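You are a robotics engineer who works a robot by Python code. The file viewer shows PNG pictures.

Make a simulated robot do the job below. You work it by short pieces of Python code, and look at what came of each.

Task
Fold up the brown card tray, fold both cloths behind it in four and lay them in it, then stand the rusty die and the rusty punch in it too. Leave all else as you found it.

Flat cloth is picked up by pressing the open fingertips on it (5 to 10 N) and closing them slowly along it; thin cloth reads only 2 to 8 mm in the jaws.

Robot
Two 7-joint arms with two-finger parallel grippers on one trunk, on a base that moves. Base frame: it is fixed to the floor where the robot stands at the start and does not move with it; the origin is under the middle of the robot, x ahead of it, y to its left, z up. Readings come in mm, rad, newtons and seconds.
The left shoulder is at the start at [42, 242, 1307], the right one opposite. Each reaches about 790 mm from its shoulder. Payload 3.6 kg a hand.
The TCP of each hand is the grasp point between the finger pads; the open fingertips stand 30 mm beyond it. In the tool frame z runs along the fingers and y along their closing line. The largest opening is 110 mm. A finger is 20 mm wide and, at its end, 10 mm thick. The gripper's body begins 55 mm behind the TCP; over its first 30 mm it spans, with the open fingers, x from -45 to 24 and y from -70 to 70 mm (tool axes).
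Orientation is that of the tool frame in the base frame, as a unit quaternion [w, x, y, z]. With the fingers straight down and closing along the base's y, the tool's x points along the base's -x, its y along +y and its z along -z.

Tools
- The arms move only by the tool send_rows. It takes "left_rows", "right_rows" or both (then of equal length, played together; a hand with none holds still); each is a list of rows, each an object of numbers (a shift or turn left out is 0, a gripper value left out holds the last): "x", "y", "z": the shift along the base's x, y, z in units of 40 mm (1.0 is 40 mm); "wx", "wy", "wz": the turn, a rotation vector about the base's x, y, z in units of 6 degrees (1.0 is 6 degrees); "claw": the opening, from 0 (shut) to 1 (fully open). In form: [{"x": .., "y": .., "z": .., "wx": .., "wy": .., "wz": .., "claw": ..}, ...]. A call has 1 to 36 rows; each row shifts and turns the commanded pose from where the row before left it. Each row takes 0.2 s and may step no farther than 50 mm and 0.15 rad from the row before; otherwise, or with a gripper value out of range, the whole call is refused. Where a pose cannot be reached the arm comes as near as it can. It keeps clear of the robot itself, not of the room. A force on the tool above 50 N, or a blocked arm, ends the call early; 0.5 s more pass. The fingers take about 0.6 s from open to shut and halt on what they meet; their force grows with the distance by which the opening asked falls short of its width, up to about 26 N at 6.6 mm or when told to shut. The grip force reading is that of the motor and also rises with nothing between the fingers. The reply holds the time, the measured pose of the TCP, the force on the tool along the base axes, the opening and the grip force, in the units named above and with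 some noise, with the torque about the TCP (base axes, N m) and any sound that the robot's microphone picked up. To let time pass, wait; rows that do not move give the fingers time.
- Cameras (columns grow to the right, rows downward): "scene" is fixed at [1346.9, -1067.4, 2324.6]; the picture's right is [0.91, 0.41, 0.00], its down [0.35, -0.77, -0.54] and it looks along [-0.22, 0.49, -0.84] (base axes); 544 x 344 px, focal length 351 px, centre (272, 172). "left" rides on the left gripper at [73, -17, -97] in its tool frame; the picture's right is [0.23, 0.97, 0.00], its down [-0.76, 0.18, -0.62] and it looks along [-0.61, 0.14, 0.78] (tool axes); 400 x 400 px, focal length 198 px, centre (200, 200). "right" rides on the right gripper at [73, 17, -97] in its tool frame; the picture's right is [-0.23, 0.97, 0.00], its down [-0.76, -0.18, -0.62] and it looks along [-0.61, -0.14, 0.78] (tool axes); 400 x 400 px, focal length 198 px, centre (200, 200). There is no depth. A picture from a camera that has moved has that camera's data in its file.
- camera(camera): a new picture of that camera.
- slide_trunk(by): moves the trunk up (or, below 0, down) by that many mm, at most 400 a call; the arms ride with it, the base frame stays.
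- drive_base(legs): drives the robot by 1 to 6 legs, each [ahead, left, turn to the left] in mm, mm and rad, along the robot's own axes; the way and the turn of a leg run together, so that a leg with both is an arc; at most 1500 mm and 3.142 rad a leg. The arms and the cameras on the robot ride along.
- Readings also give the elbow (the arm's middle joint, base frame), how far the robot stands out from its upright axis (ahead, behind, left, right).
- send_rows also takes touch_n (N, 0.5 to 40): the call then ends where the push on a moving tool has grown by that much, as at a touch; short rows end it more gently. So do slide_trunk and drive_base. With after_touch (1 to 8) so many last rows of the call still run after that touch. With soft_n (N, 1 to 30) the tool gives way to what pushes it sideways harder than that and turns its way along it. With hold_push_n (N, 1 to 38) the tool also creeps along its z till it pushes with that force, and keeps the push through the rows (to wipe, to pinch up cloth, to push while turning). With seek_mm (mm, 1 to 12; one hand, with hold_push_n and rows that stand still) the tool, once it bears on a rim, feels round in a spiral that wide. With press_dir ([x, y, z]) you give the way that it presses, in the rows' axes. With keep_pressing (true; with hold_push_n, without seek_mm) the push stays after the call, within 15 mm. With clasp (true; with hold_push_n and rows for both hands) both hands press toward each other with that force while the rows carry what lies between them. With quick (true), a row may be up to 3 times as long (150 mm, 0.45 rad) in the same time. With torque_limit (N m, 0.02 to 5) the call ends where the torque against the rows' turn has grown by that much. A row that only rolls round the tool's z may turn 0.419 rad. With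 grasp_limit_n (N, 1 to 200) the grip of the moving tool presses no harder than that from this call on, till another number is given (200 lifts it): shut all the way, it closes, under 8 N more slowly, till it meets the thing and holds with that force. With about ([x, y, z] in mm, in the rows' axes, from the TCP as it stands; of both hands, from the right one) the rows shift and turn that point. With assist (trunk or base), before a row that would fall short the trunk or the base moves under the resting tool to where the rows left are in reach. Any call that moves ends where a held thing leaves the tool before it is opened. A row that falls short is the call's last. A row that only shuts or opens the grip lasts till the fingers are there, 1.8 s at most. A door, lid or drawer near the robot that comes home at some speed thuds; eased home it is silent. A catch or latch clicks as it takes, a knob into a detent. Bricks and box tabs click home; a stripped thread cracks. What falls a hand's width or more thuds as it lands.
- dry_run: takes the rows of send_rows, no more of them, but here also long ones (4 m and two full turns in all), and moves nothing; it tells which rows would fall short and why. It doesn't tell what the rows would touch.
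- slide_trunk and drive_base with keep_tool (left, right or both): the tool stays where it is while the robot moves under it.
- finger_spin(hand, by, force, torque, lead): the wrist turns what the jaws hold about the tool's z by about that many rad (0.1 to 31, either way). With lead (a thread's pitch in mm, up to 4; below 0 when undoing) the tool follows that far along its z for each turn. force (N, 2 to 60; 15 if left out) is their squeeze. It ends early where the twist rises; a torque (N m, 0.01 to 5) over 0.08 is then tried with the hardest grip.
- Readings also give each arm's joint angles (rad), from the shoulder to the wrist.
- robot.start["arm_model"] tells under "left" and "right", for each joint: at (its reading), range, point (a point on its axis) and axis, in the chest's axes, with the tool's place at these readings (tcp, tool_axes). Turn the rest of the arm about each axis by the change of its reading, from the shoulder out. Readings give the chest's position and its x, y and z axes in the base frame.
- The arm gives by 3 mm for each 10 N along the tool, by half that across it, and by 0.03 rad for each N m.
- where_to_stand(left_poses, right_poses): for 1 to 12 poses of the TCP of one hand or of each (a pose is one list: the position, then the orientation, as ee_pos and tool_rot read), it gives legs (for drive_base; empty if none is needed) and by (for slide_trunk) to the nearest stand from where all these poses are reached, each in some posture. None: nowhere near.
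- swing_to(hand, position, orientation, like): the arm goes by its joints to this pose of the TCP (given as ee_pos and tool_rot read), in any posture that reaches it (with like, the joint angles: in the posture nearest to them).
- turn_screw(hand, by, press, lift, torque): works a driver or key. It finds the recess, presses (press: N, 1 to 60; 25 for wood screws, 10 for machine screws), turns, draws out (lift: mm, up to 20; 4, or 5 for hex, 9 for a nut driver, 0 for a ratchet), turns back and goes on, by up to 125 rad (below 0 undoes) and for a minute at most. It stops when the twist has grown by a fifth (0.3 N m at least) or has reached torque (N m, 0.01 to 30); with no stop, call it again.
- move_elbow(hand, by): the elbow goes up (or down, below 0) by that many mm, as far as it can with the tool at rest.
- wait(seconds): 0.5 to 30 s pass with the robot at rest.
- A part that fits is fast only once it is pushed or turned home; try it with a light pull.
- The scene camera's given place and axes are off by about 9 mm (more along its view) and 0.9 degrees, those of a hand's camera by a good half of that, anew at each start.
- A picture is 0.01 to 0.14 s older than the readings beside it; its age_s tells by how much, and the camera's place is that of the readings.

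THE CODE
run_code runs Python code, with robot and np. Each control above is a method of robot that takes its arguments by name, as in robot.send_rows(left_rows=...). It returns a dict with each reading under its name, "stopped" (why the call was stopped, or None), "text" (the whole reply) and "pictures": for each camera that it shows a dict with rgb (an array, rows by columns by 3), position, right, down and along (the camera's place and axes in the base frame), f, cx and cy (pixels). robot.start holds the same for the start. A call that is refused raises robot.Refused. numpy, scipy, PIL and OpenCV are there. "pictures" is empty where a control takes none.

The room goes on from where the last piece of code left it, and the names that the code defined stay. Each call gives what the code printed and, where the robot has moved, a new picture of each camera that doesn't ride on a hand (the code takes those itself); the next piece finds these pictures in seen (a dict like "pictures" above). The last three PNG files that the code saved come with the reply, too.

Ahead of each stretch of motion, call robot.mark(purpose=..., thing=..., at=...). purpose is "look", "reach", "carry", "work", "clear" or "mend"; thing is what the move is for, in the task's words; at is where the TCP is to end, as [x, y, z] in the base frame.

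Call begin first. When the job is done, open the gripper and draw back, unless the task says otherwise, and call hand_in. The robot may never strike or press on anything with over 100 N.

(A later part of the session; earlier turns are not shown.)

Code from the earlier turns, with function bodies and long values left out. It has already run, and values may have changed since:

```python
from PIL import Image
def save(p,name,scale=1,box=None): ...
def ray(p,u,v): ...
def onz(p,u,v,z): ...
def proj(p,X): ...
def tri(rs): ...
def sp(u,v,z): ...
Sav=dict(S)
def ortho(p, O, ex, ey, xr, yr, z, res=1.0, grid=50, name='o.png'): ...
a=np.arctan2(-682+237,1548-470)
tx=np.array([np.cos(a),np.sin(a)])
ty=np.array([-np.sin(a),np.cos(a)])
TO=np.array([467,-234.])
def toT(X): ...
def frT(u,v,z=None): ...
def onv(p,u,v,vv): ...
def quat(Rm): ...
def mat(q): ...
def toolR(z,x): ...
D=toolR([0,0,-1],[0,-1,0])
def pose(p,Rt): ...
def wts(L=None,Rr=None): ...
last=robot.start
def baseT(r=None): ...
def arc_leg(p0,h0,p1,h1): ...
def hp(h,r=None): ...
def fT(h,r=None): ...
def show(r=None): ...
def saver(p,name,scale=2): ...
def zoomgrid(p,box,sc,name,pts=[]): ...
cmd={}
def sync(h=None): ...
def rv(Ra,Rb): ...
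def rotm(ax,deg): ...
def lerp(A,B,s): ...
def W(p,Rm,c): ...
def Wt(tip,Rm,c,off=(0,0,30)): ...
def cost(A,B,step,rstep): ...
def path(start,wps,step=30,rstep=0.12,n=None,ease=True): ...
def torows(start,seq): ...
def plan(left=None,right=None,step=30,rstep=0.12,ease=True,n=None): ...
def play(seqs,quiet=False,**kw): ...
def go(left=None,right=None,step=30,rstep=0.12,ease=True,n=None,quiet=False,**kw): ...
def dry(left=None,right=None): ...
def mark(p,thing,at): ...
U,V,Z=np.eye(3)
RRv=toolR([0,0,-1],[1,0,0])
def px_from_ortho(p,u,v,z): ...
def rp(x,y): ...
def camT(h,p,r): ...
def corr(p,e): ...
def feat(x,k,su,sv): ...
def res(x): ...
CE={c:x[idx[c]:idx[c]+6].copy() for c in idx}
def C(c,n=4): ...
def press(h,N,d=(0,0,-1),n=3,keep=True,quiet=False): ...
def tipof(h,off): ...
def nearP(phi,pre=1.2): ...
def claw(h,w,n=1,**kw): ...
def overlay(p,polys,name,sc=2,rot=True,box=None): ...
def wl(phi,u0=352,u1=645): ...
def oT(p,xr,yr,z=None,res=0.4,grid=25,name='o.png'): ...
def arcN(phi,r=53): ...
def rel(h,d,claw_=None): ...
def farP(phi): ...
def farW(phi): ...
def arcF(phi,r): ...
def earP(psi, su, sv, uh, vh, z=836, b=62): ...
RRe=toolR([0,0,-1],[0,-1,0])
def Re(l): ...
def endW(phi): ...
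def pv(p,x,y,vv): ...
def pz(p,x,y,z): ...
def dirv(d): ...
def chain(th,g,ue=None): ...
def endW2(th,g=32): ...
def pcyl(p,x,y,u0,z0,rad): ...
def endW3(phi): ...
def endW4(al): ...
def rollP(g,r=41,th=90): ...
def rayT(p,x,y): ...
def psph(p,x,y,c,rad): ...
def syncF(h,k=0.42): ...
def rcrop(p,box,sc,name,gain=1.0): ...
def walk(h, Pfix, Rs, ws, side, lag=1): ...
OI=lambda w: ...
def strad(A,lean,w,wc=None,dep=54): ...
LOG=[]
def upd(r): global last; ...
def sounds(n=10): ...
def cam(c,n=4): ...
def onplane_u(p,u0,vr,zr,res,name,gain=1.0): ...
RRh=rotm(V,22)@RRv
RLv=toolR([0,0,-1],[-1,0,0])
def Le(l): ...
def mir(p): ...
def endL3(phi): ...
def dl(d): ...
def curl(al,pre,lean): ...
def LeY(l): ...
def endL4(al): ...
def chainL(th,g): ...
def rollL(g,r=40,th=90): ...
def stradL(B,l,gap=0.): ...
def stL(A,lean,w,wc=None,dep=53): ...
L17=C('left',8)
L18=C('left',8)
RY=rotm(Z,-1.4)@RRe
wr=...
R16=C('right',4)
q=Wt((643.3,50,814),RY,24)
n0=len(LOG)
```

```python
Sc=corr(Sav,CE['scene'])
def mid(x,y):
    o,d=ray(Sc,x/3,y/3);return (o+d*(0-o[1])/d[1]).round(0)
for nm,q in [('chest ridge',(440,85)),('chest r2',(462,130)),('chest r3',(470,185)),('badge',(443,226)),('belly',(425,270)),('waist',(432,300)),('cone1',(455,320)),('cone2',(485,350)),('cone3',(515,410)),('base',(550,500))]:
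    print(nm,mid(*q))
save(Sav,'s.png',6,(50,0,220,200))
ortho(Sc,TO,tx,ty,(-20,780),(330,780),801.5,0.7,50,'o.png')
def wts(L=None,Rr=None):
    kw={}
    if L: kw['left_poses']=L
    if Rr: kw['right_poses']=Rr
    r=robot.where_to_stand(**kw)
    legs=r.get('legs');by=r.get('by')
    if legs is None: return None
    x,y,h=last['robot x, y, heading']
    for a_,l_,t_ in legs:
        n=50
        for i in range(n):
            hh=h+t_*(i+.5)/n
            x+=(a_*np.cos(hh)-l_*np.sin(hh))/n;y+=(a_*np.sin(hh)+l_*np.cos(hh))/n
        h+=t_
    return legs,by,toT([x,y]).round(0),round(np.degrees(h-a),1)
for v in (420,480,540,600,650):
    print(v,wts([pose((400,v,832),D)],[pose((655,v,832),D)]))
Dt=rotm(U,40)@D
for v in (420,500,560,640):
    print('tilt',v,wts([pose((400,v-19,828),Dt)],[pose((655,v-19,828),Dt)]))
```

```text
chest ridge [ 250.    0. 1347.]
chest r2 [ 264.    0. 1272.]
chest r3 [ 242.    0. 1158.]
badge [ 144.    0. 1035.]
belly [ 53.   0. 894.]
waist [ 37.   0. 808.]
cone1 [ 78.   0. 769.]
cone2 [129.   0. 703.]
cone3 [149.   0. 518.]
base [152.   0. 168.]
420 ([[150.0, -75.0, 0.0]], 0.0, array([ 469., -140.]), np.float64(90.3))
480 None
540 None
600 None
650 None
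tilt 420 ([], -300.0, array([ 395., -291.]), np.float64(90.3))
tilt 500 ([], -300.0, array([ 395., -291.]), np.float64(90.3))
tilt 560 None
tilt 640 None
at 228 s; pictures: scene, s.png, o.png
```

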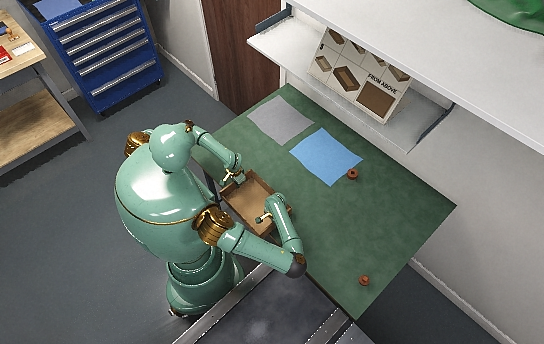

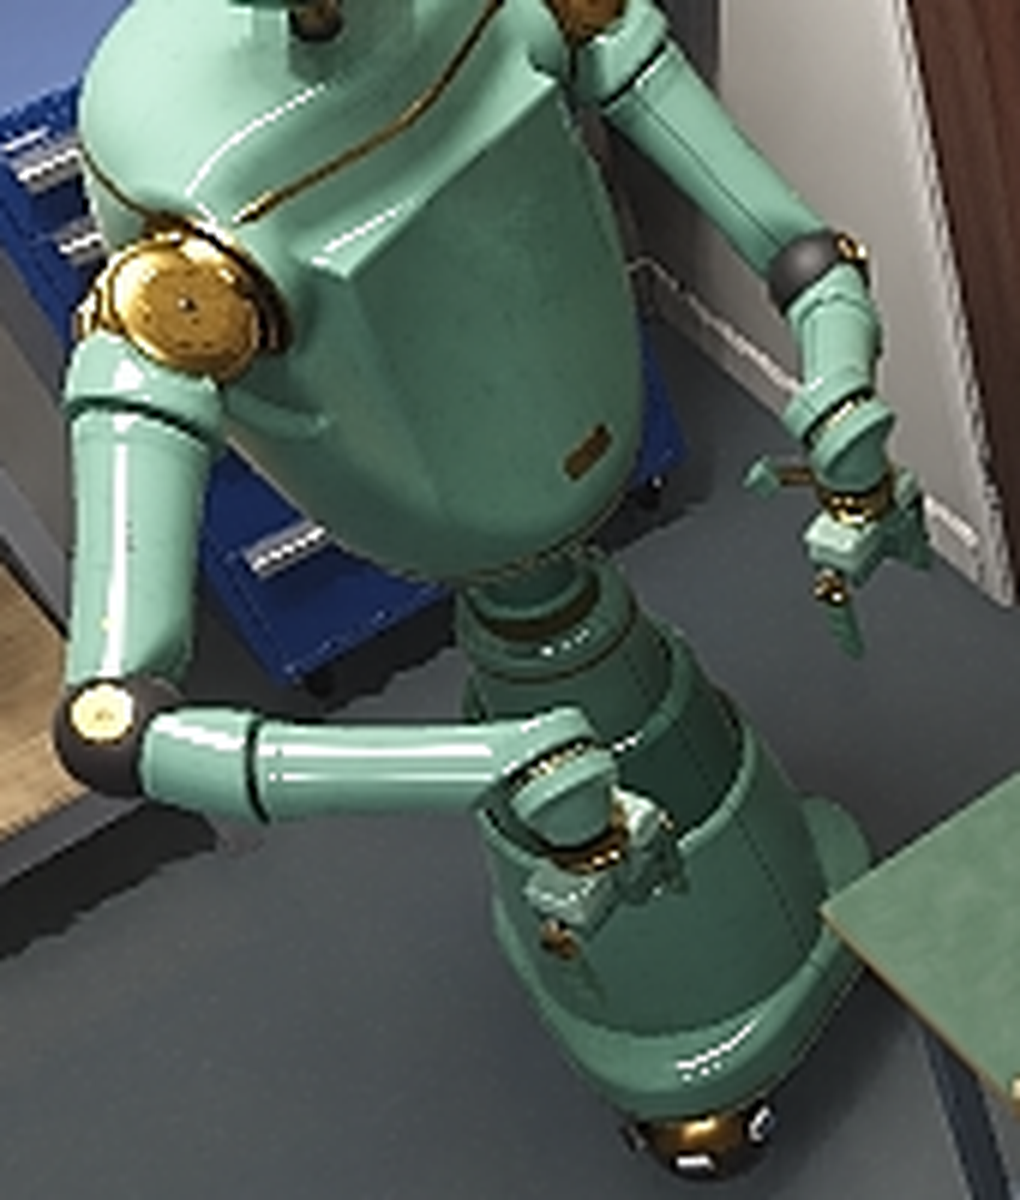

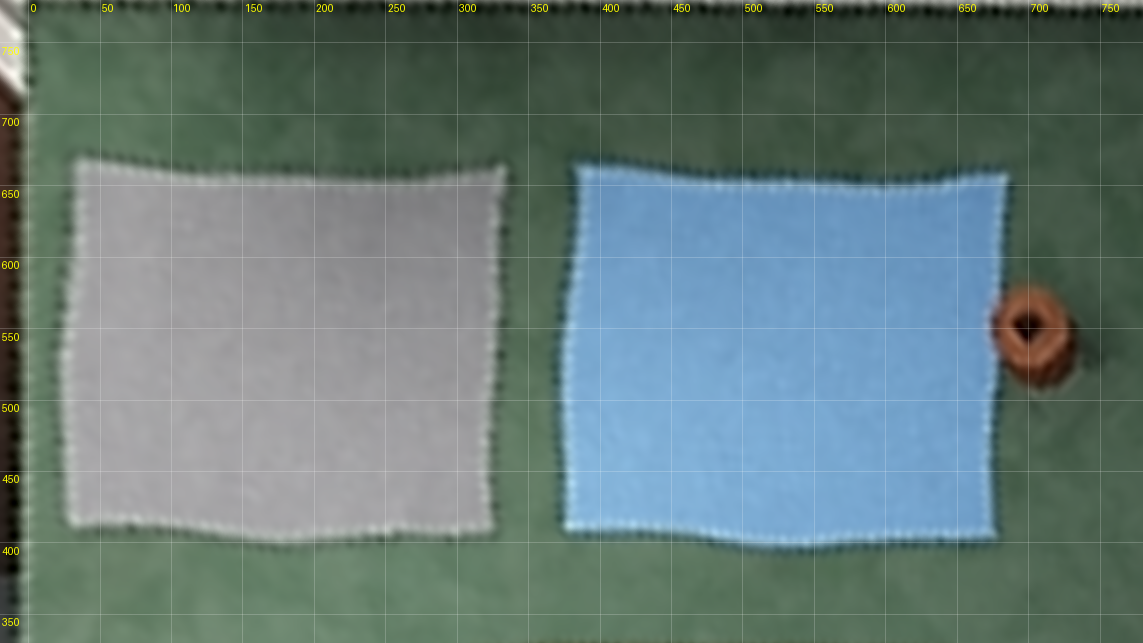

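```python
go(right=[rel('right',(0,-1.5,12.5))],step=6,quiet=True)
def relR(h,d,ang,c_=None):
    p,Rm,c=cmd[h];return (p+np.array(d,float),rotm(Z,ang)@Rm,c if c_ is None else float(c_))
mark('carry','brown card tray',(643,114,843))
go(left=[relR('left',(0,3,4),0.1),relR('left',(0,55,4),1.3),relR('left',(0,58,0),1.4)],right=[relR('right',(0,3,4),0.1),relR('right',(0,62,4),1.3),relR('right',(0,65,0),1.4)],step=14)
mark('clear','brown card tray',(640,200,930))
play({'left':[rel('left',(0,0,0),28)]*2,'right':[rel('right',(0,0,0),28)]*2},quiet=True)
go(left=[rel('left',(0,0,85),40)],right=[rel('right',(0,0,85),40)],step=25)
sounds(8)
L17=C('left',4);saver(L17,'l.png');R16=C('right',4);saver(R16,'r.png')
```

```text
t 231.1 stopped None base [ 395. -291.] 90.4 chest [ 396. -245. 1208.]
  left tcp [354.5 123.8 841.3] tip [354.4 123.9 811.3] z [-0.  0. -1.] x [-0. -1. -0.] F [-2.  -1.5  0.9] w 8.9 gf 25.8
  right tcp [643.2 113.4 843.1] tip [643.2 113.4 813.1] z [-0. -0. -1.] x [ 0. -1.  0.] F [ 1.9 -0.3 -0.4] w 8.9 gf 26.3
  > left joints allow a turn about the tool's z of: [4.887, -1.047]
  > right joints allow a turn about the tool's z of: [1.396, -4.538]
   err left [-0.6 -0.1  0.3] [ 0.2  0.1 -0.2]
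   err right [-0.1 -0.1 -0.4] [-0.1  0.1  0. ]
t 233.2 stopped None base [ 395. -291.] 90.4 chest [ 396. -245. 1208.]
  left tcp [354.5 123.6 925.5] tip [354.3 123.6 895.5] z [-0.  0. -1.] x [-0. -1. -0.] F [ 0.   0.  -0.1] w 40.1 gf 0.0
  right tcp [643.4 113.6 928.2] tip [643.4 113.5 898.2] z [ 0. -0. -1.] x [ 0. -1.  0.] F [ 0.6 -0.1 -0.1] w 40.1 gf 0.1
  > left joints allow a turn about the tool's z of: [5.411, -0.873]
  > right joints allow a turn about the tool's z of: [1.222, -5.061]
   err left [-0.6 -0.3 -0.5] [ 0.   0.3 -0.3]
   err right [ 0.1  0.1 -0.3] [-0.2 -0.   0. ]
SOUND t: 227.8 heard: click, click
at 233 s; pictures: scene, l.png, r.png
```

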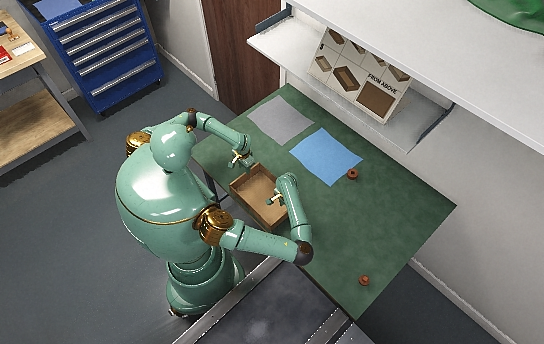

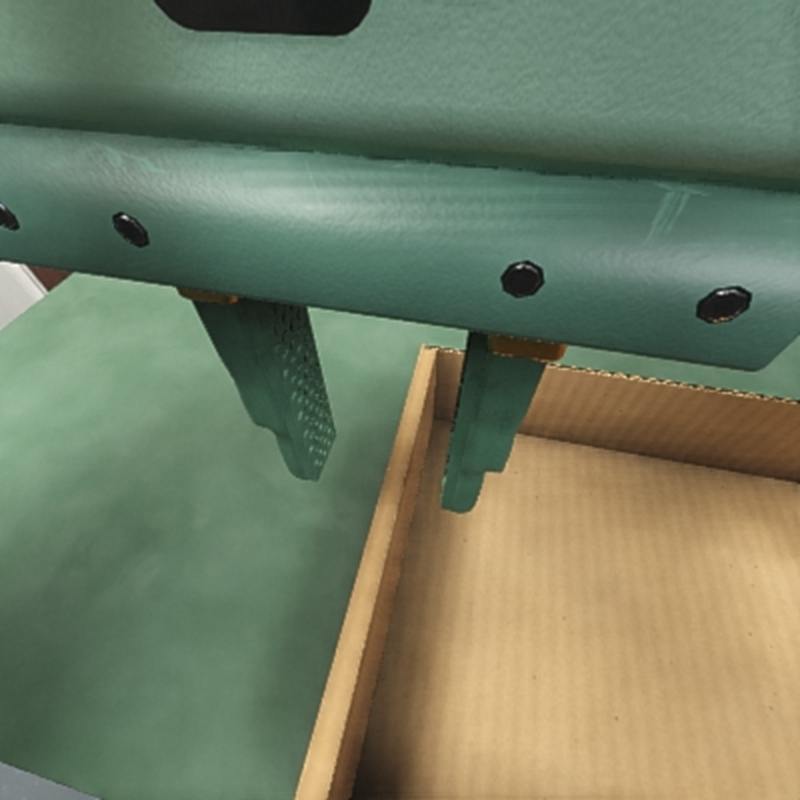

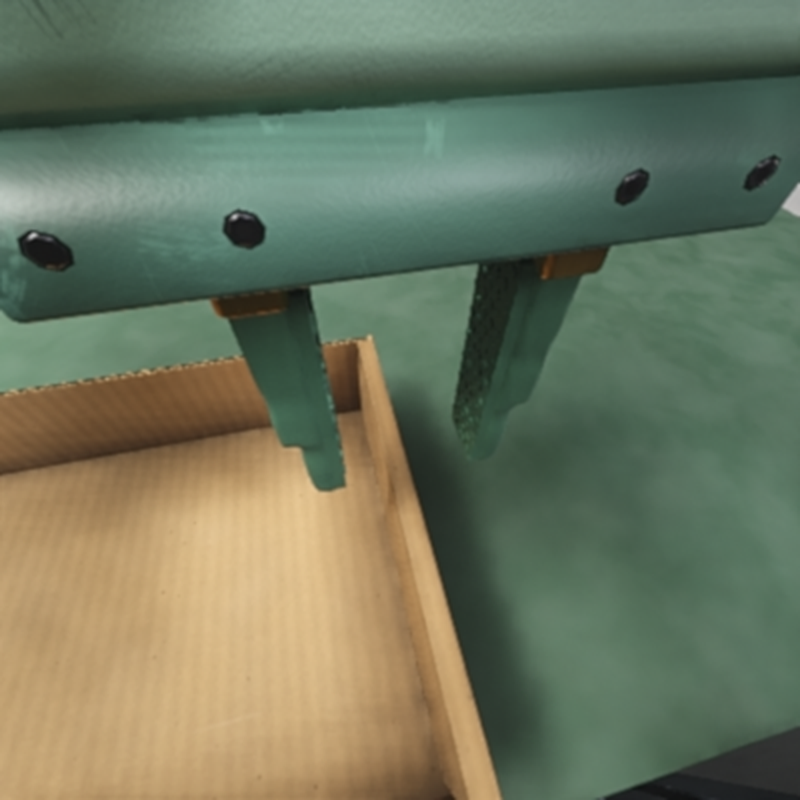

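```python
import inspect
print(baseT())
s=C('scene',4)
save(s,'s.png',2)
```

```text
(array([ 394.85066587, -290.84222812]), np.float64(1.5774931961638332))
at 233 s; pictures: s.png
```

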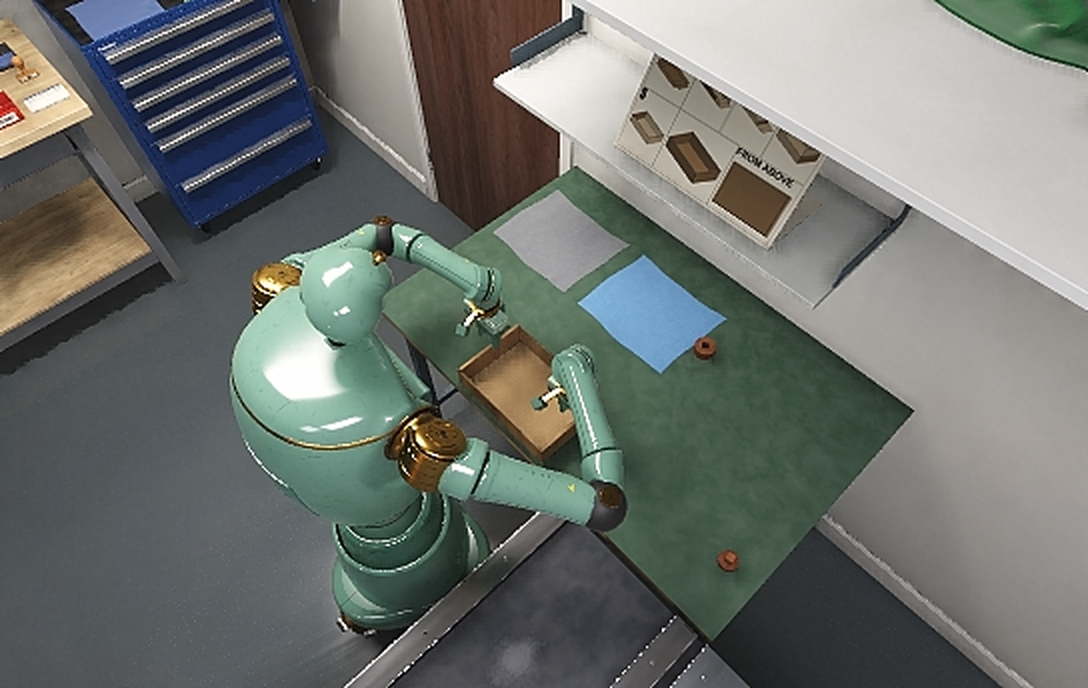

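```python
l=C('left');r=C('right')
saver(l,'l.png');saver(r,'r.png')
oT(s,(-50,1200),(-50,800),res=1.0,grid=50,name='o.png')
print(last['text'])
print(D)
```

```text
t: 233.2
left_ee_pos: [841.8, -255.0, 925.5]
left_tool_rot: [-0.001, -0.554, 0.832, 0.002]
left_force: [0.0, 0.0, -0.1]
left_moment: [0.0, 0.0, 0.0]
left_gripper_width: 40.1
left_grasp_force: 0.0
left_joint angles: [1.307, 0.34, -1.407, 1.824, 1.923, -2.084, 2.128]
left_elbow: [557.1, -212.0, 1093.0]
right_ee_pos: [1105.1, -374.5, 928.2]
right_tool_rot: [-0.001, -0.556, 0.831, -0.001]
right_force: [0.5, -0.3, -0.1]
right_moment: [0.04, 0.06, -0.01]
right_gripper_width: 40.1
right_grasp_force: 0.1
right_joint angles: [1.154, 0.988, -1.216, 2.105, 1.918, -1.984, 1.716]
right_elbow: [1262.0, -617.9, 1113.1]
left joints allow a turn about the tool's z of: [5.411, -0.873]
right joints allow a turn about the tool's z of: [1.222, -5.061]
trunk travel left (down, up): [-321.0, 442.0]
robot x, y, heading: [721.0, -653.5, 1.186]
stands out: [470.0, 310.0, 380.0, 560.0]
chest position: [739.4, -611.7, 1207.7]
chest axes: [[0.3721, 0.9191, -0.1298], [-0.9269, 0.3753, 0.0001], [0.0488, 0.1203, 0.9915]]
[[ 0. -1.  0.]
 [-1. -0.  0.]
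 [ 0. -0. -1.]]
at 233 s; pictures: l.png, r.png, o.png
```

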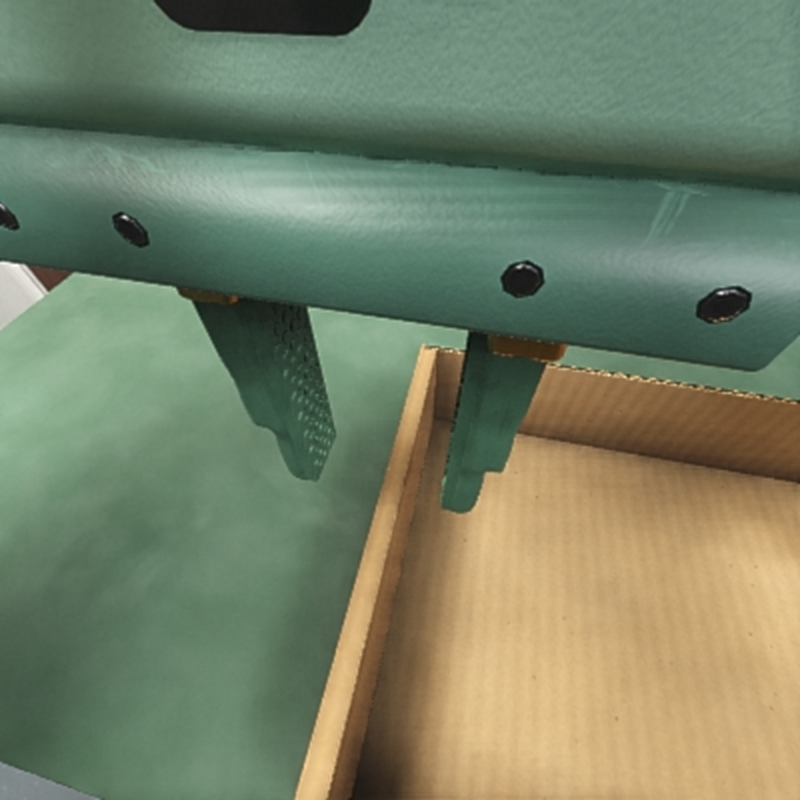

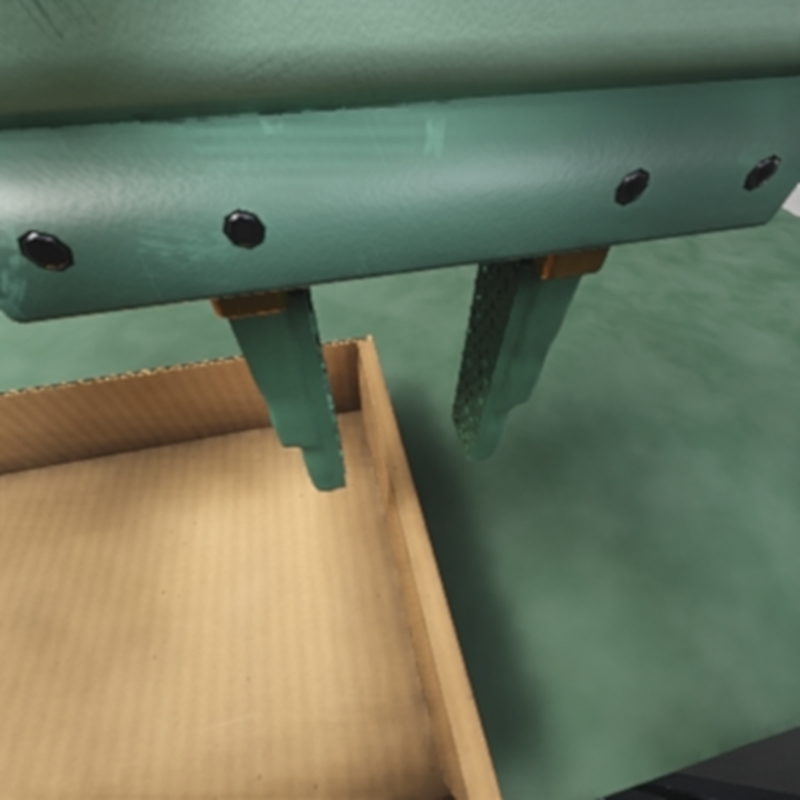

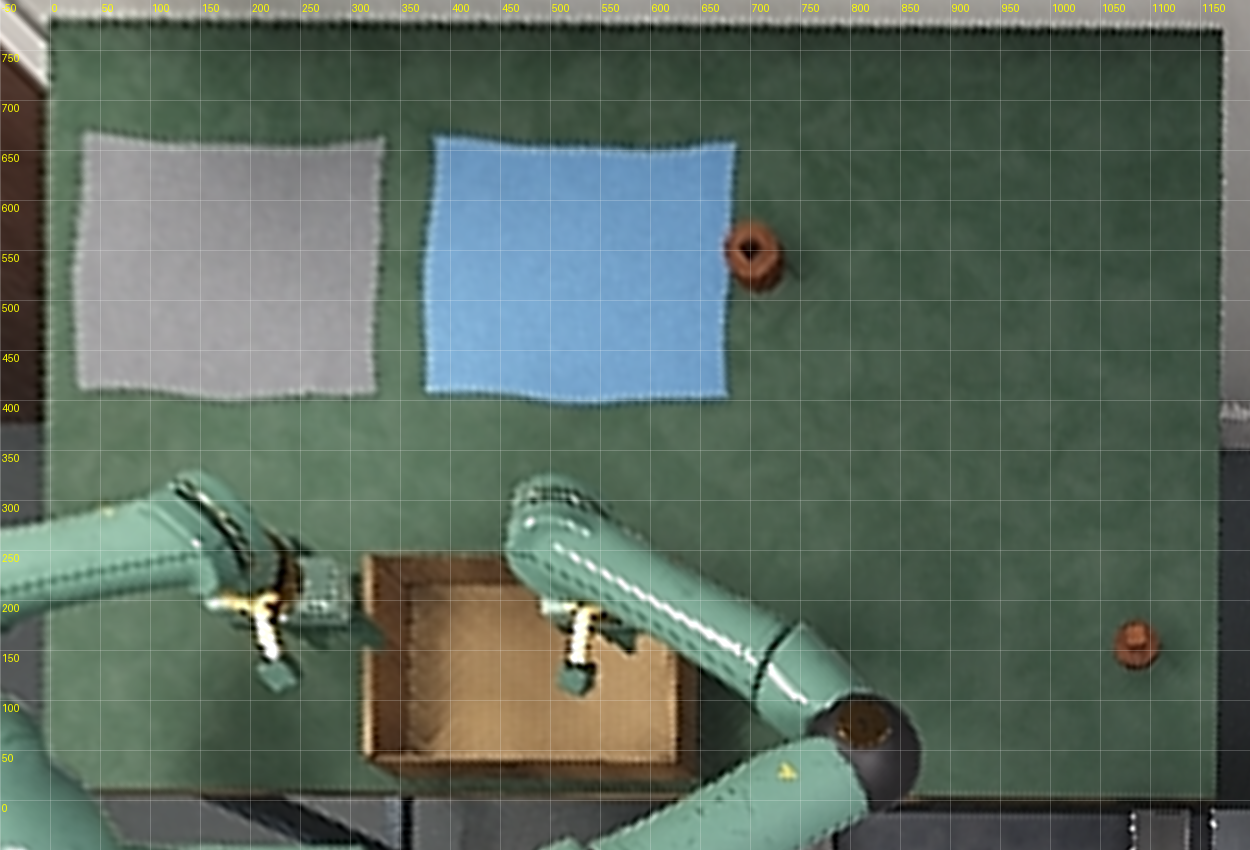

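```python
import re
seenb=[]
for t_ in LOG:
    m=re.search(r'robot x, y, heading: \[([^\]]*)\]',t_)
    if m:
        x,y,h=[float(v) for v in m.group(1).split(',')]
        b=(tuple(toT([x,y]).round(-1)),round(np.degrees(h-a)))
        if not seenb or seenb[-1]!=b: seenb.append(b)
print(seenb)
am=robot.start['arm_model']
for h in ['left','right']:
    print(h,am[h])
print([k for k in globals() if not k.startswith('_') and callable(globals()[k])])
```

```text
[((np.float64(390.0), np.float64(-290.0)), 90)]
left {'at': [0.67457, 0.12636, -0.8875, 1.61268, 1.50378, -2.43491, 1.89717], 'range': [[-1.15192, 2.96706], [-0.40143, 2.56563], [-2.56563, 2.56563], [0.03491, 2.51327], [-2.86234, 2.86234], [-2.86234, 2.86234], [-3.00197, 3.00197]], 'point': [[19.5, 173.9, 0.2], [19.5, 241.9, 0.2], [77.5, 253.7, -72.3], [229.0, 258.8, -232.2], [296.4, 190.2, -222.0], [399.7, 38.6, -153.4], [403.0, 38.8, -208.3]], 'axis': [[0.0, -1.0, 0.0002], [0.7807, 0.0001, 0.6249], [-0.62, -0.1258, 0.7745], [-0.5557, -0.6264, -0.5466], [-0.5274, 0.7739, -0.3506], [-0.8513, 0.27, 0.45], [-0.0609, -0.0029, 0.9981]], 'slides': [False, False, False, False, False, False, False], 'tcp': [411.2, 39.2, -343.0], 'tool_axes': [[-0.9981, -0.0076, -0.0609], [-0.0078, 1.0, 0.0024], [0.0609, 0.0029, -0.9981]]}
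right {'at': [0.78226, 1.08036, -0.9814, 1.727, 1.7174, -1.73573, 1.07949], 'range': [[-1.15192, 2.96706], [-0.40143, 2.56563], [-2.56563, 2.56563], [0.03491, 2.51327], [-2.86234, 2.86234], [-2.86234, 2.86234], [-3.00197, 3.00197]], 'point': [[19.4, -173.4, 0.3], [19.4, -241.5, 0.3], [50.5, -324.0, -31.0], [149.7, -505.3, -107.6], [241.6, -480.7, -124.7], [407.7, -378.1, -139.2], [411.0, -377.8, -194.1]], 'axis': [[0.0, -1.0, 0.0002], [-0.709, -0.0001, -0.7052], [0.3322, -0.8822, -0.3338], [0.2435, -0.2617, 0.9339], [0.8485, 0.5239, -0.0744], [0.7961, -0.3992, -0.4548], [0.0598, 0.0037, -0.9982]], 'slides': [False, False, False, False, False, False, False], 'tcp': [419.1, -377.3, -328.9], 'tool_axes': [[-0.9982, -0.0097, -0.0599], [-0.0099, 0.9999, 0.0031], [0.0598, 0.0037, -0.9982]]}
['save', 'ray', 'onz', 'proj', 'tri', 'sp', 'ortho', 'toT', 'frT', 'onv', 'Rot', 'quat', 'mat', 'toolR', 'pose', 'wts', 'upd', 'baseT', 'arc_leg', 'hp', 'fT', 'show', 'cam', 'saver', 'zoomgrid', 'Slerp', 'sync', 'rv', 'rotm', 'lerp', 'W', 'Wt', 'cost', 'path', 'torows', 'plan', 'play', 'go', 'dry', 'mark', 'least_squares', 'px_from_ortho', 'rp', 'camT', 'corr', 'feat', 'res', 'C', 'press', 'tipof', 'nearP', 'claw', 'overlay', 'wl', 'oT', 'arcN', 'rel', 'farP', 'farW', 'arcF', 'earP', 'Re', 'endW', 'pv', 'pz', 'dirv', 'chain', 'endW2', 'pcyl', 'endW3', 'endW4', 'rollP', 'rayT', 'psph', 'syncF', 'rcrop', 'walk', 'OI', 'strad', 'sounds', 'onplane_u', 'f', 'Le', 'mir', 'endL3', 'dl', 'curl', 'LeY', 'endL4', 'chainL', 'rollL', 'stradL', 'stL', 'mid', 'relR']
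at 233 s; pictures: none, as the robot has not moved
```

```python
p0,h0=baseT()
leg=arc_leg(p0,h0,(295,-165),np.radians(95));print(leg)
mark('reach','grey cloth',(52,430,832))
upd(robot.drive_base(legs=[leg]));sync();show()
for tl in (0,10,20):
    Rm=rotm(U,tl)@D
    print(tl,Rm[:,2])
    dry(left=[Wt((55,432,802),Rm,40)]);dry(right=[Wt((297,428,802),Rm,40)])
```

```text
[130.42806938158876, 93.85576815295258, 0.08056959323077995]
t 235.7 stopped None base [ 293. -166.] 94.8 chest [ 290. -120. 1208.]
  left tcp [220.  244.6 925.7] tip [219.9 244.5 895.7] z [-0. -0. -1.] x [ 0.07 -1.    0.  ] F [ 0.  -0.3  0.2] w 40.1 gf 0.1
  right tcp [509.  256.2 928.1] tip [509.  256.1 898.1] z [ 0. -0. -1.] x [ 0.08 -1.    0.  ] F [ 0.1 -0.2 -0.2] w 40.1 gf 0.0
0 [ 0.  0. -1.]
every row is in reach
every row is in reach
10 [ 0.          0.17364818 -0.98480775]
every row is in reach
every row is in reach
20 [ 0.          0.34202014 -0.93969262]
every row is in reach
every row is in reach
at 236 s; pictures: scene
```

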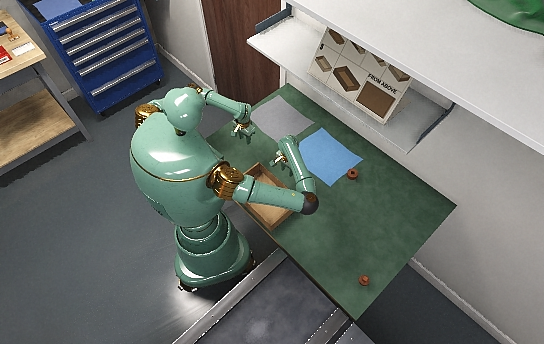

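```python
print(RLv,RRv)
dry(left=[Wt((46,450,840),RLv,50),Wt((46,452,798),RLv,50)])
dry(right=[Wt((305,447,840),RRv,50),Wt((305,449,798),RRv,50)])
dry(left=[Wt((46,450,840),RLv,50),Wt((46,260,1070),RLv,50),Wt((46,390,930),RLv,50),Wt((46,260,805),RLv,50)])
dry(right=[Wt((305,447,840),RRv,50),Wt((305,260,1070),RRv,50),Wt((305,390,930),RRv,50),Wt((305,260,805),RRv,50)])
for k in last:
    if 'allow' in k: print(k,last[k])
```

```text
[[-1.  0.  0.]
 [ 0.  1.  0.]
 [ 0.  0. -1.]] [[ 1.  0.  0.]
 [ 0. -1.  0.]
 [ 0.  0. -1.]]
every row is in reach
every row is in reach
every row is in reach
right hand would fall short: row 2, 4 (row 2: the arm would meet the other arm; short by 45.0 mm and 0.0 rad; the last pose is in reach with the trunk moved by -100.0 mm; with assist the robot looks for a place from which the rows are in reach)
at 236 s; pictures: scene
```

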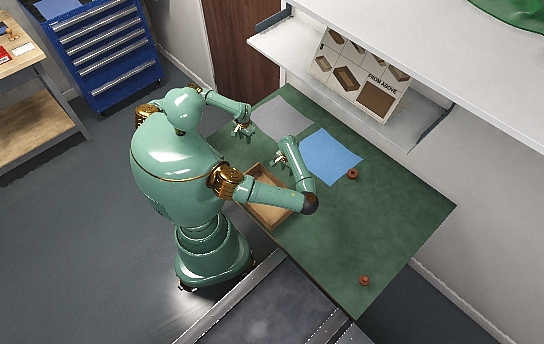

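```python
dry(left=[Wt((46,450,840),RLv,50),Wt((46,260,1070),RLv,50),Wt((46,390,930),RLv,50),Wt((46,260,805),RLv,50)],
    right=[Wt((305,447,840),RRv,50),Wt((305,260,1070),RRv,50),Wt((305,390,930),RRv,50),Wt((305,260,805),RRv,50)])
mark('reach','grey cloth',(46,450,865))
go(left=[Wt((46,448,835),RLv,50)],right=[Wt((305,445,835),RRv,50)],step=35,rstep=0.14)
l=C('left');r=C('right')
saver(l,'l.png');saver(r,'r.png')
a1=oT(l,(-20,160),(360,540),z=803,res=0.4,name='ol.png');a2=oT(r,(200,380),(360,540),z=803,res=0.4,name='or.png')
im=Image.new('RGB',(900,450));im.paste(Image.open('ol.png'),(0,0));im.paste(Image.open('or.png'),(450,0));im.save('o.png')
saver(l,'l.png');saver(r,'r.png')
```

```text
every row is in reach
t 239.1 stopped None base [ 293. -166.] 94.8 chest [ 290. -120. 1208.]
  left tcp [ 46.5 447.8 865.3] tip [ 46.5 447.8 835.3] z [-0. -0. -1.] x [-1. -0.  0.] F [ 0.  -0.3  0.2] w 49.0 gf 0.0
  right tcp [305.2 444.5 864.8] tip [305.3 444.4 834.8] z [ 0. -0. -1.] x [1. 0. 0.] F [-0.3 -0.  -0.1] w 49.0 gf 0.2
  > left joints allow a turn about the tool's z of: [2.269, -3.665]
  > right joints allow a turn about the tool's z of: [3.316, -2.618]
   err left [ 0.5 -0.2  0.3] [-0.   0.1  0.1]
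   err right [ 0.2 -0.5 -0.2] [-0.1 -0.1  0.2]
at 239 s; pictures: scene, o.png, l.png, r.png
```

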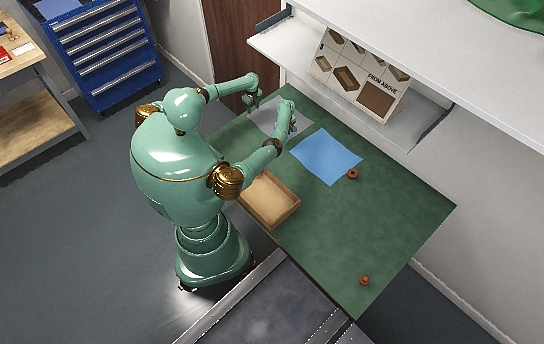

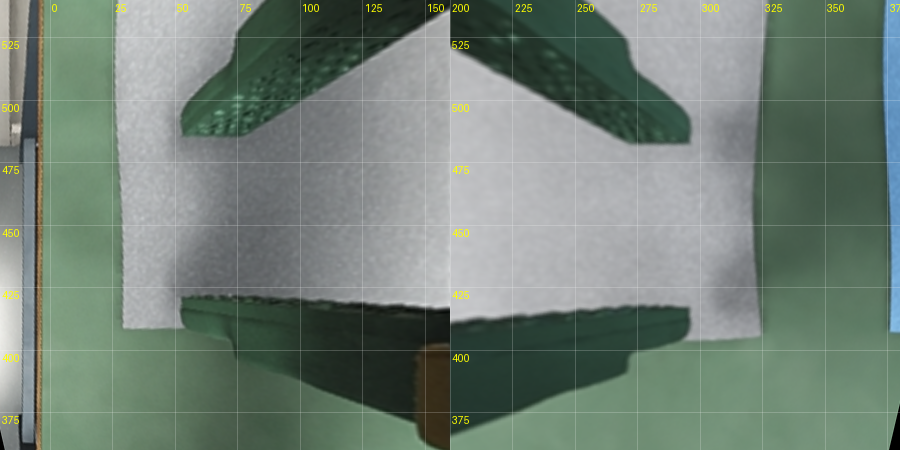

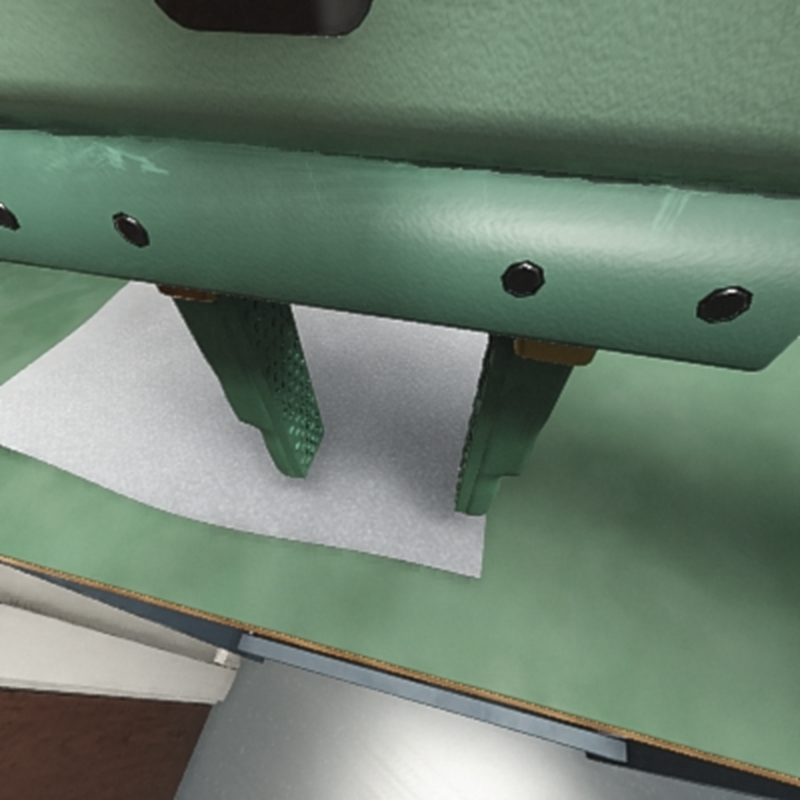

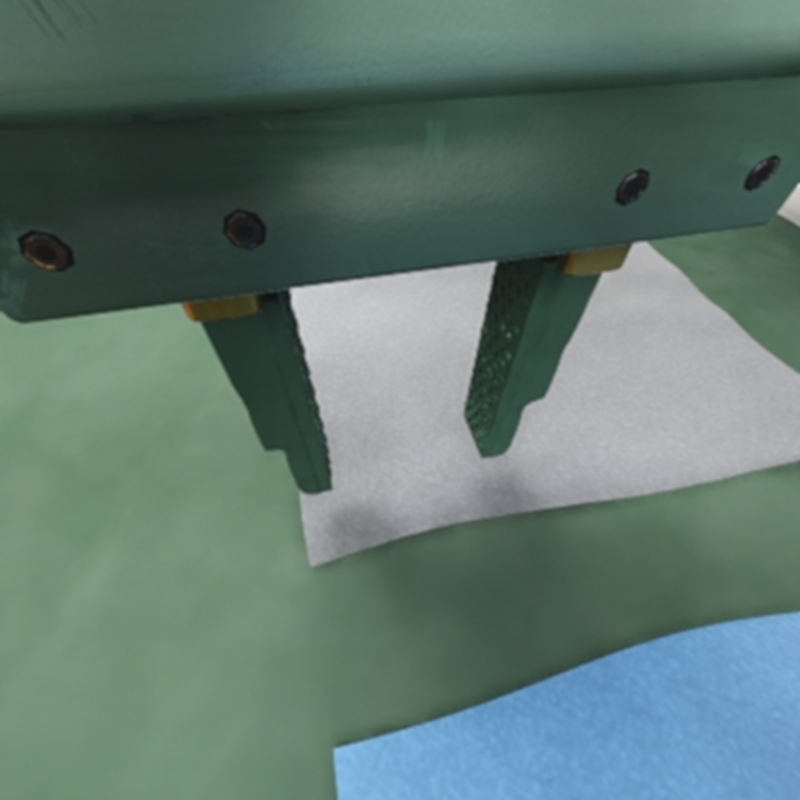

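```python
mark('reach','grey cloth',(49,446,832))
go(left=[Wt((49,446,805),RLv,50)],right=[Wt((304,442,805),RRv,50)],step=15)
rows=[dict(x=0)]*4
r_=upd(robot.send_rows(left_rows=rows,right_rows=rows,hold_push_n=7));show()
syncF('left');syncF('right')
```

```text
t 240.6 stopped None base [ 293. -166.] 94.8 chest [ 290. -120. 1208.]
  left tcp [ 49.3 445.9 835.2] tip [ 49.2 445.9 805.2] z [-0. -0. -1.] x [-1. -0.  0.] F [ 0.  -0.1  0.3] w 49.0 gf 0.0
  right tcp [304.1 441.6 834.9] tip [304.2 441.6 804.9] z [ 0.  0. -1.] x [1. 0. 0.] F [ 0.5 -0.1  1.4] w 49.0 gf 0.1
  > left joints allow a turn about the tool's z of: [2.094, -3.84]
  > right joints allow a turn about the tool's z of: [3.316, -2.443]
   err left [ 0.3 -0.1  0.2] [-0.   0.1  0.1]
   err right [ 0.1 -0.4 -0.1] [ 0.  -0.1  0.1]
t 241.5 stopped None base [ 293. -166.] 94.8 chest [ 290. -122. 1208.]
  left tcp [ 49.2 445.8 831.9] tip [ 49.2 445.9 801.9] z [-0.  0. -1.] x [-1. -0.  0.] F [0.2 1.7 8.3] w 48.8 gf 0.2
  right tcp [304.1 441.6 834.6] tip [304.2 441.6 804.6] z [ 0.  0. -1.] x [1. 0. 0.] F [ 1.7 -1.6  8. ] w 48.8 gf 0.0
  > left joints allow a turn about the tool's z of: [2.094, -3.84]
  > right joints allow a turn about the tool's z of: [3.491, -2.443]
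at 242 s; pictures: scene
```

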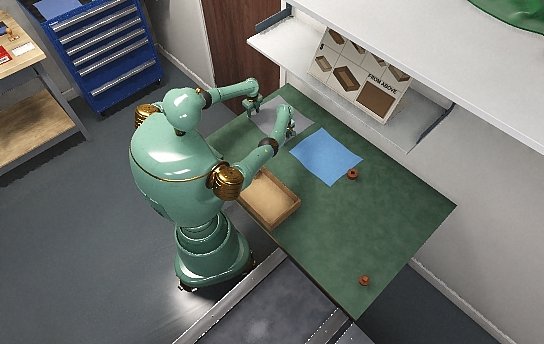

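```python
mark('work','grey cloth',(49,446,832))
rows=[dict(claw=float(w/110)) for w in [45,40,35,30,25,20,15,10,5,0,0]]
r_=upd(robot.send_rows(left_rows=rows,right_rows=rows,grasp_limit_n=200));show()
for h in cmd: cmd[h]=(cmd[h][0],cmd[h][1],0.)
l=C('left');r=C('right')
saver(l,'l.png');saver(r,'r.png')
```

```text
t 246.1 stopped None base [ 293. -166.] 94.8 chest [ 290. -122. 1208.]
  left tcp [ 49.1 445.5 831.8] tip [ 49.  445.5 801.8] z [-0. -0. -1.] x [-1.  0.  0.] F [-0.8 -2.4  6.9] w 2.5 gf 26.2
  right tcp [303.3 440.9 834.7] tip [303.4 440.9 804.7] z [ 0.  0. -1.] x [1. 0. 0.] F [-0.4 -1.4  6.9] w 2.5 gf 26.1
  > left joints allow a turn about the tool's z of: [2.094, -3.84]
  > right joints allow a turn about the tool's z of: [3.491, -2.443]
at 246 s; pictures: scene, l.png, r.png
```

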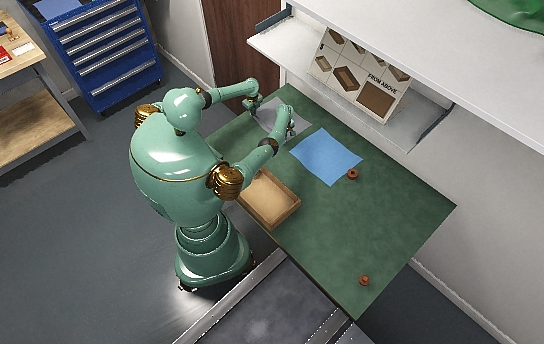

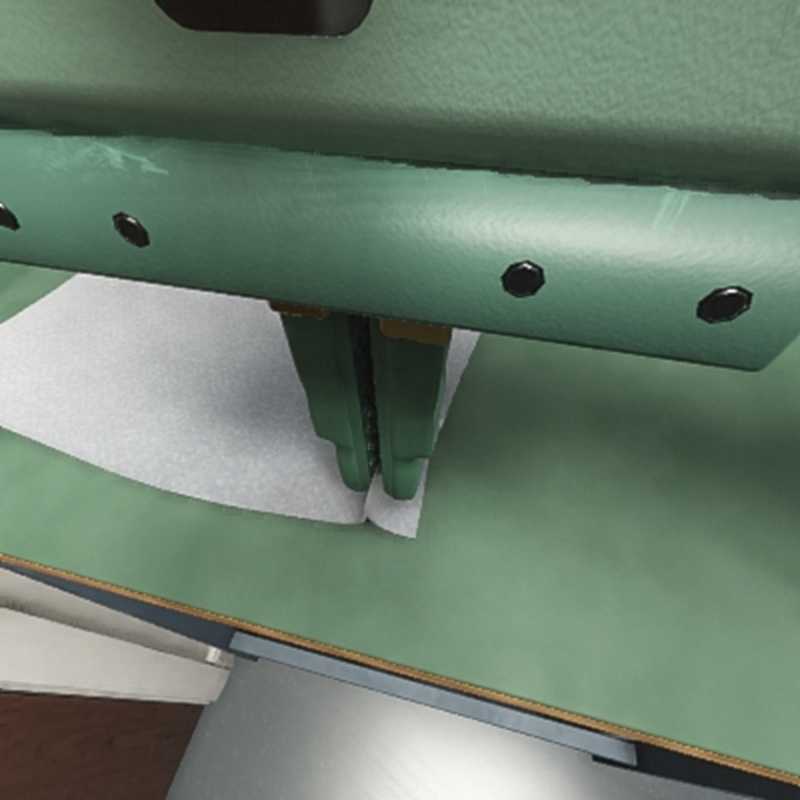

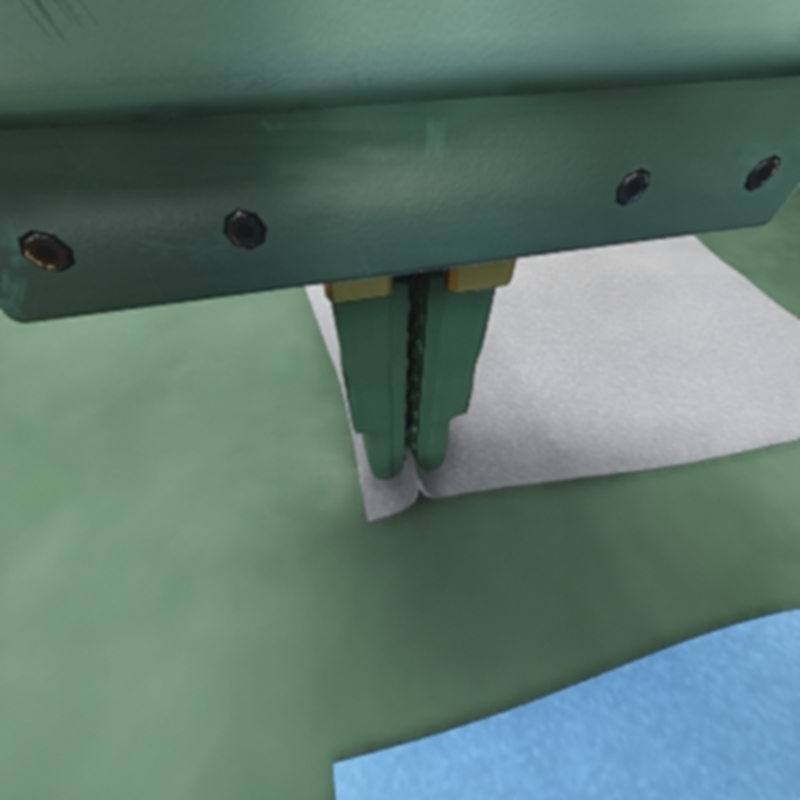

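```python
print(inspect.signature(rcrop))
s=C('scene',6)
oT(s,(-50,450),(300,750),res=0.6,grid=50,name='os.png')
a1=oT(l,(-20,260),(380,700),z=802,res=0.5,name='ol.png');a2=oT(r,(100,380),(380,700),z=804,res=0.5,name='or.png')
im=Image.new('RGB',(1120,640));im.paste(Image.open('ol.png'),(0,0));im.paste(Image.open('or.png'),(560,0));im.save('o.png')
def two(l,r,box,name='z.png',sc=6):
    ims=[Image.fromarray(np.asarray(p['rgb']).astype(np.uint8)).rotate(180).crop(b) for p,b in zip((l,r),box)]
    ims=[i.resize((i.width*sc,i.height*sc),Image.LANCZOS) for i in ims]
    im=Image.new('RGB',(ims[0].width+ims[1].width,max(i.height for i in ims)));im.paste(ims[0],(0,0));im.paste(ims[1],(ims[0].width,0));im.save(name)
two(l,r,[(145,200,235,290),(160,190,250,280)])
```

```text
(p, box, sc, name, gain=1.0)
at 246 s; pictures: or.png, o.png, z.png
```

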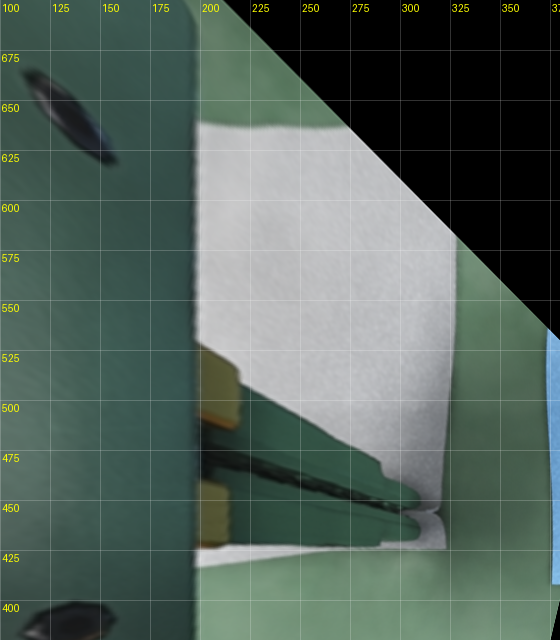

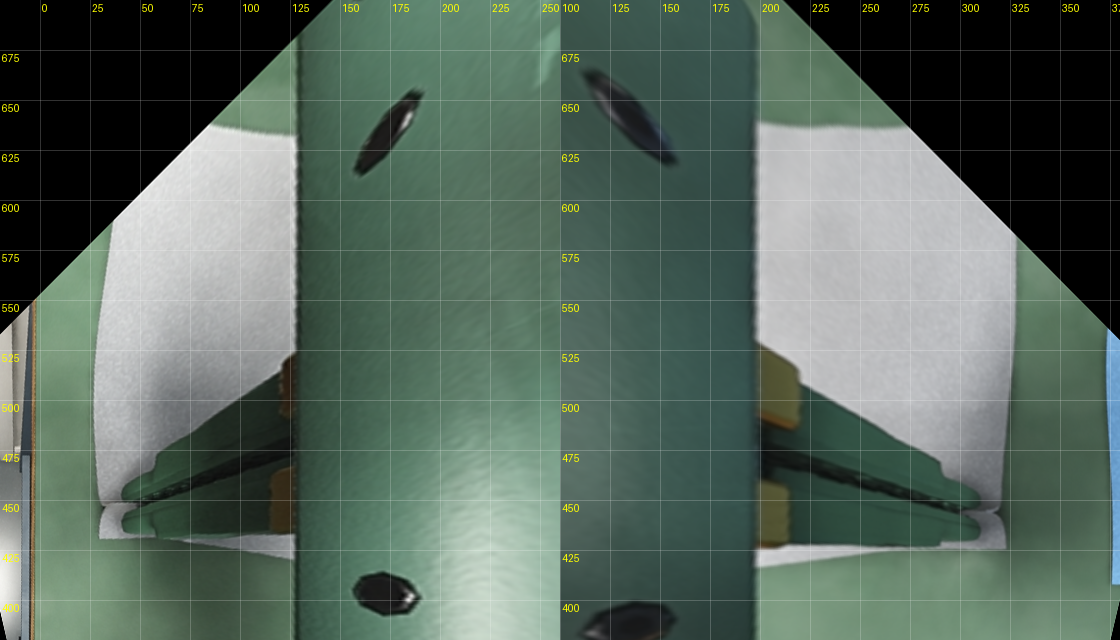

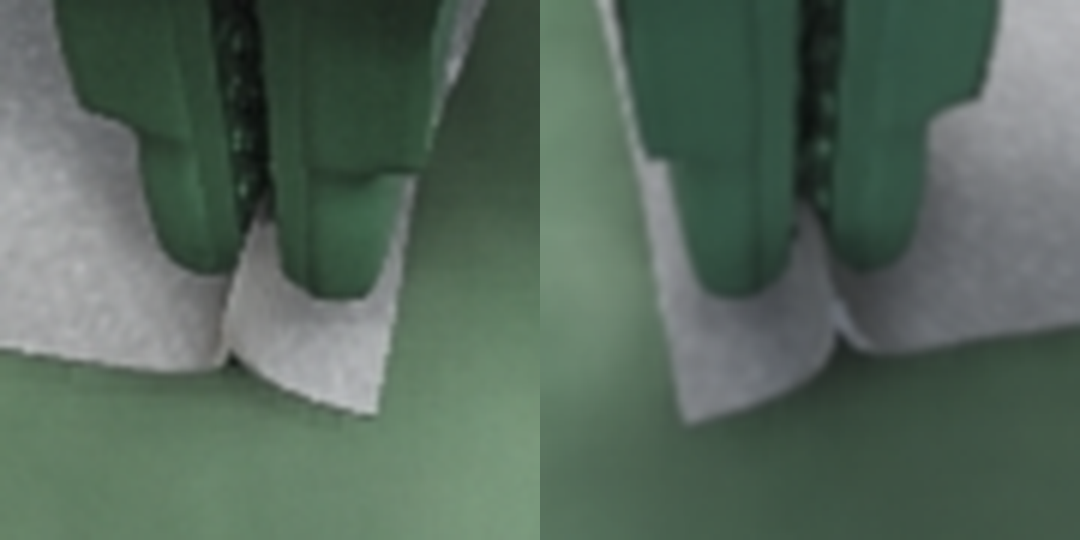

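```python
def pair(v,z,w,uL=59,uR=311,dv=-4,dz=2.5):
    return Wt((uL,v,z),RLv,w),Wt((uR,v+dv,z+dz),RRv,w)
pts=[pair(440,825,0,51,305),pair(370,915,0,55,308),pair(285,990,0),pair(252,1018,0)]
mark('work','grey cloth',(59,252,1048))
go(left=[p[0] for p in pts],right=[p[1] for p in pts],step=22)
l=C('left');r=C('right');s=C('scene')
saver(l,'l.png');saver(r,'r.png');save(s,'s.png',5,(200,50,380,200))
```

```text
t 249.8 stopped None base [ 293. -166.] 94.8 chest [ 290. -120. 1208.]
  left tcp [  58.3  252.6 1047. ] tip [  58.4  252.6 1017. ] z [ 0.  0. -1.] x [-1.  0. -0.] F [ 0.1  0.2 -0.2] w 2.5 gf 26.4
  right tcp [ 312.3  246.9 1051. ] tip [ 312.3  246.8 1021. ] z [-0. -0. -1.] x [ 1.   -0.01 -0.  ] F [-0.1  0.3  0. ] w 2.5 gf 26.1
  > left joints allow a turn about the tool's z of: [3.665, -3.316]
  > right joints allow a turn about the tool's z of: [3.316, -4.189]
   err left [-0.7  0.6 -1. ] [ 0.  -0.1 -0.1]
   err right [ 1.3 -1.1  0.5] [-0.   0.1 -0.4]
at 251 s; pictures: scene, l.png, r.png, s.png
```

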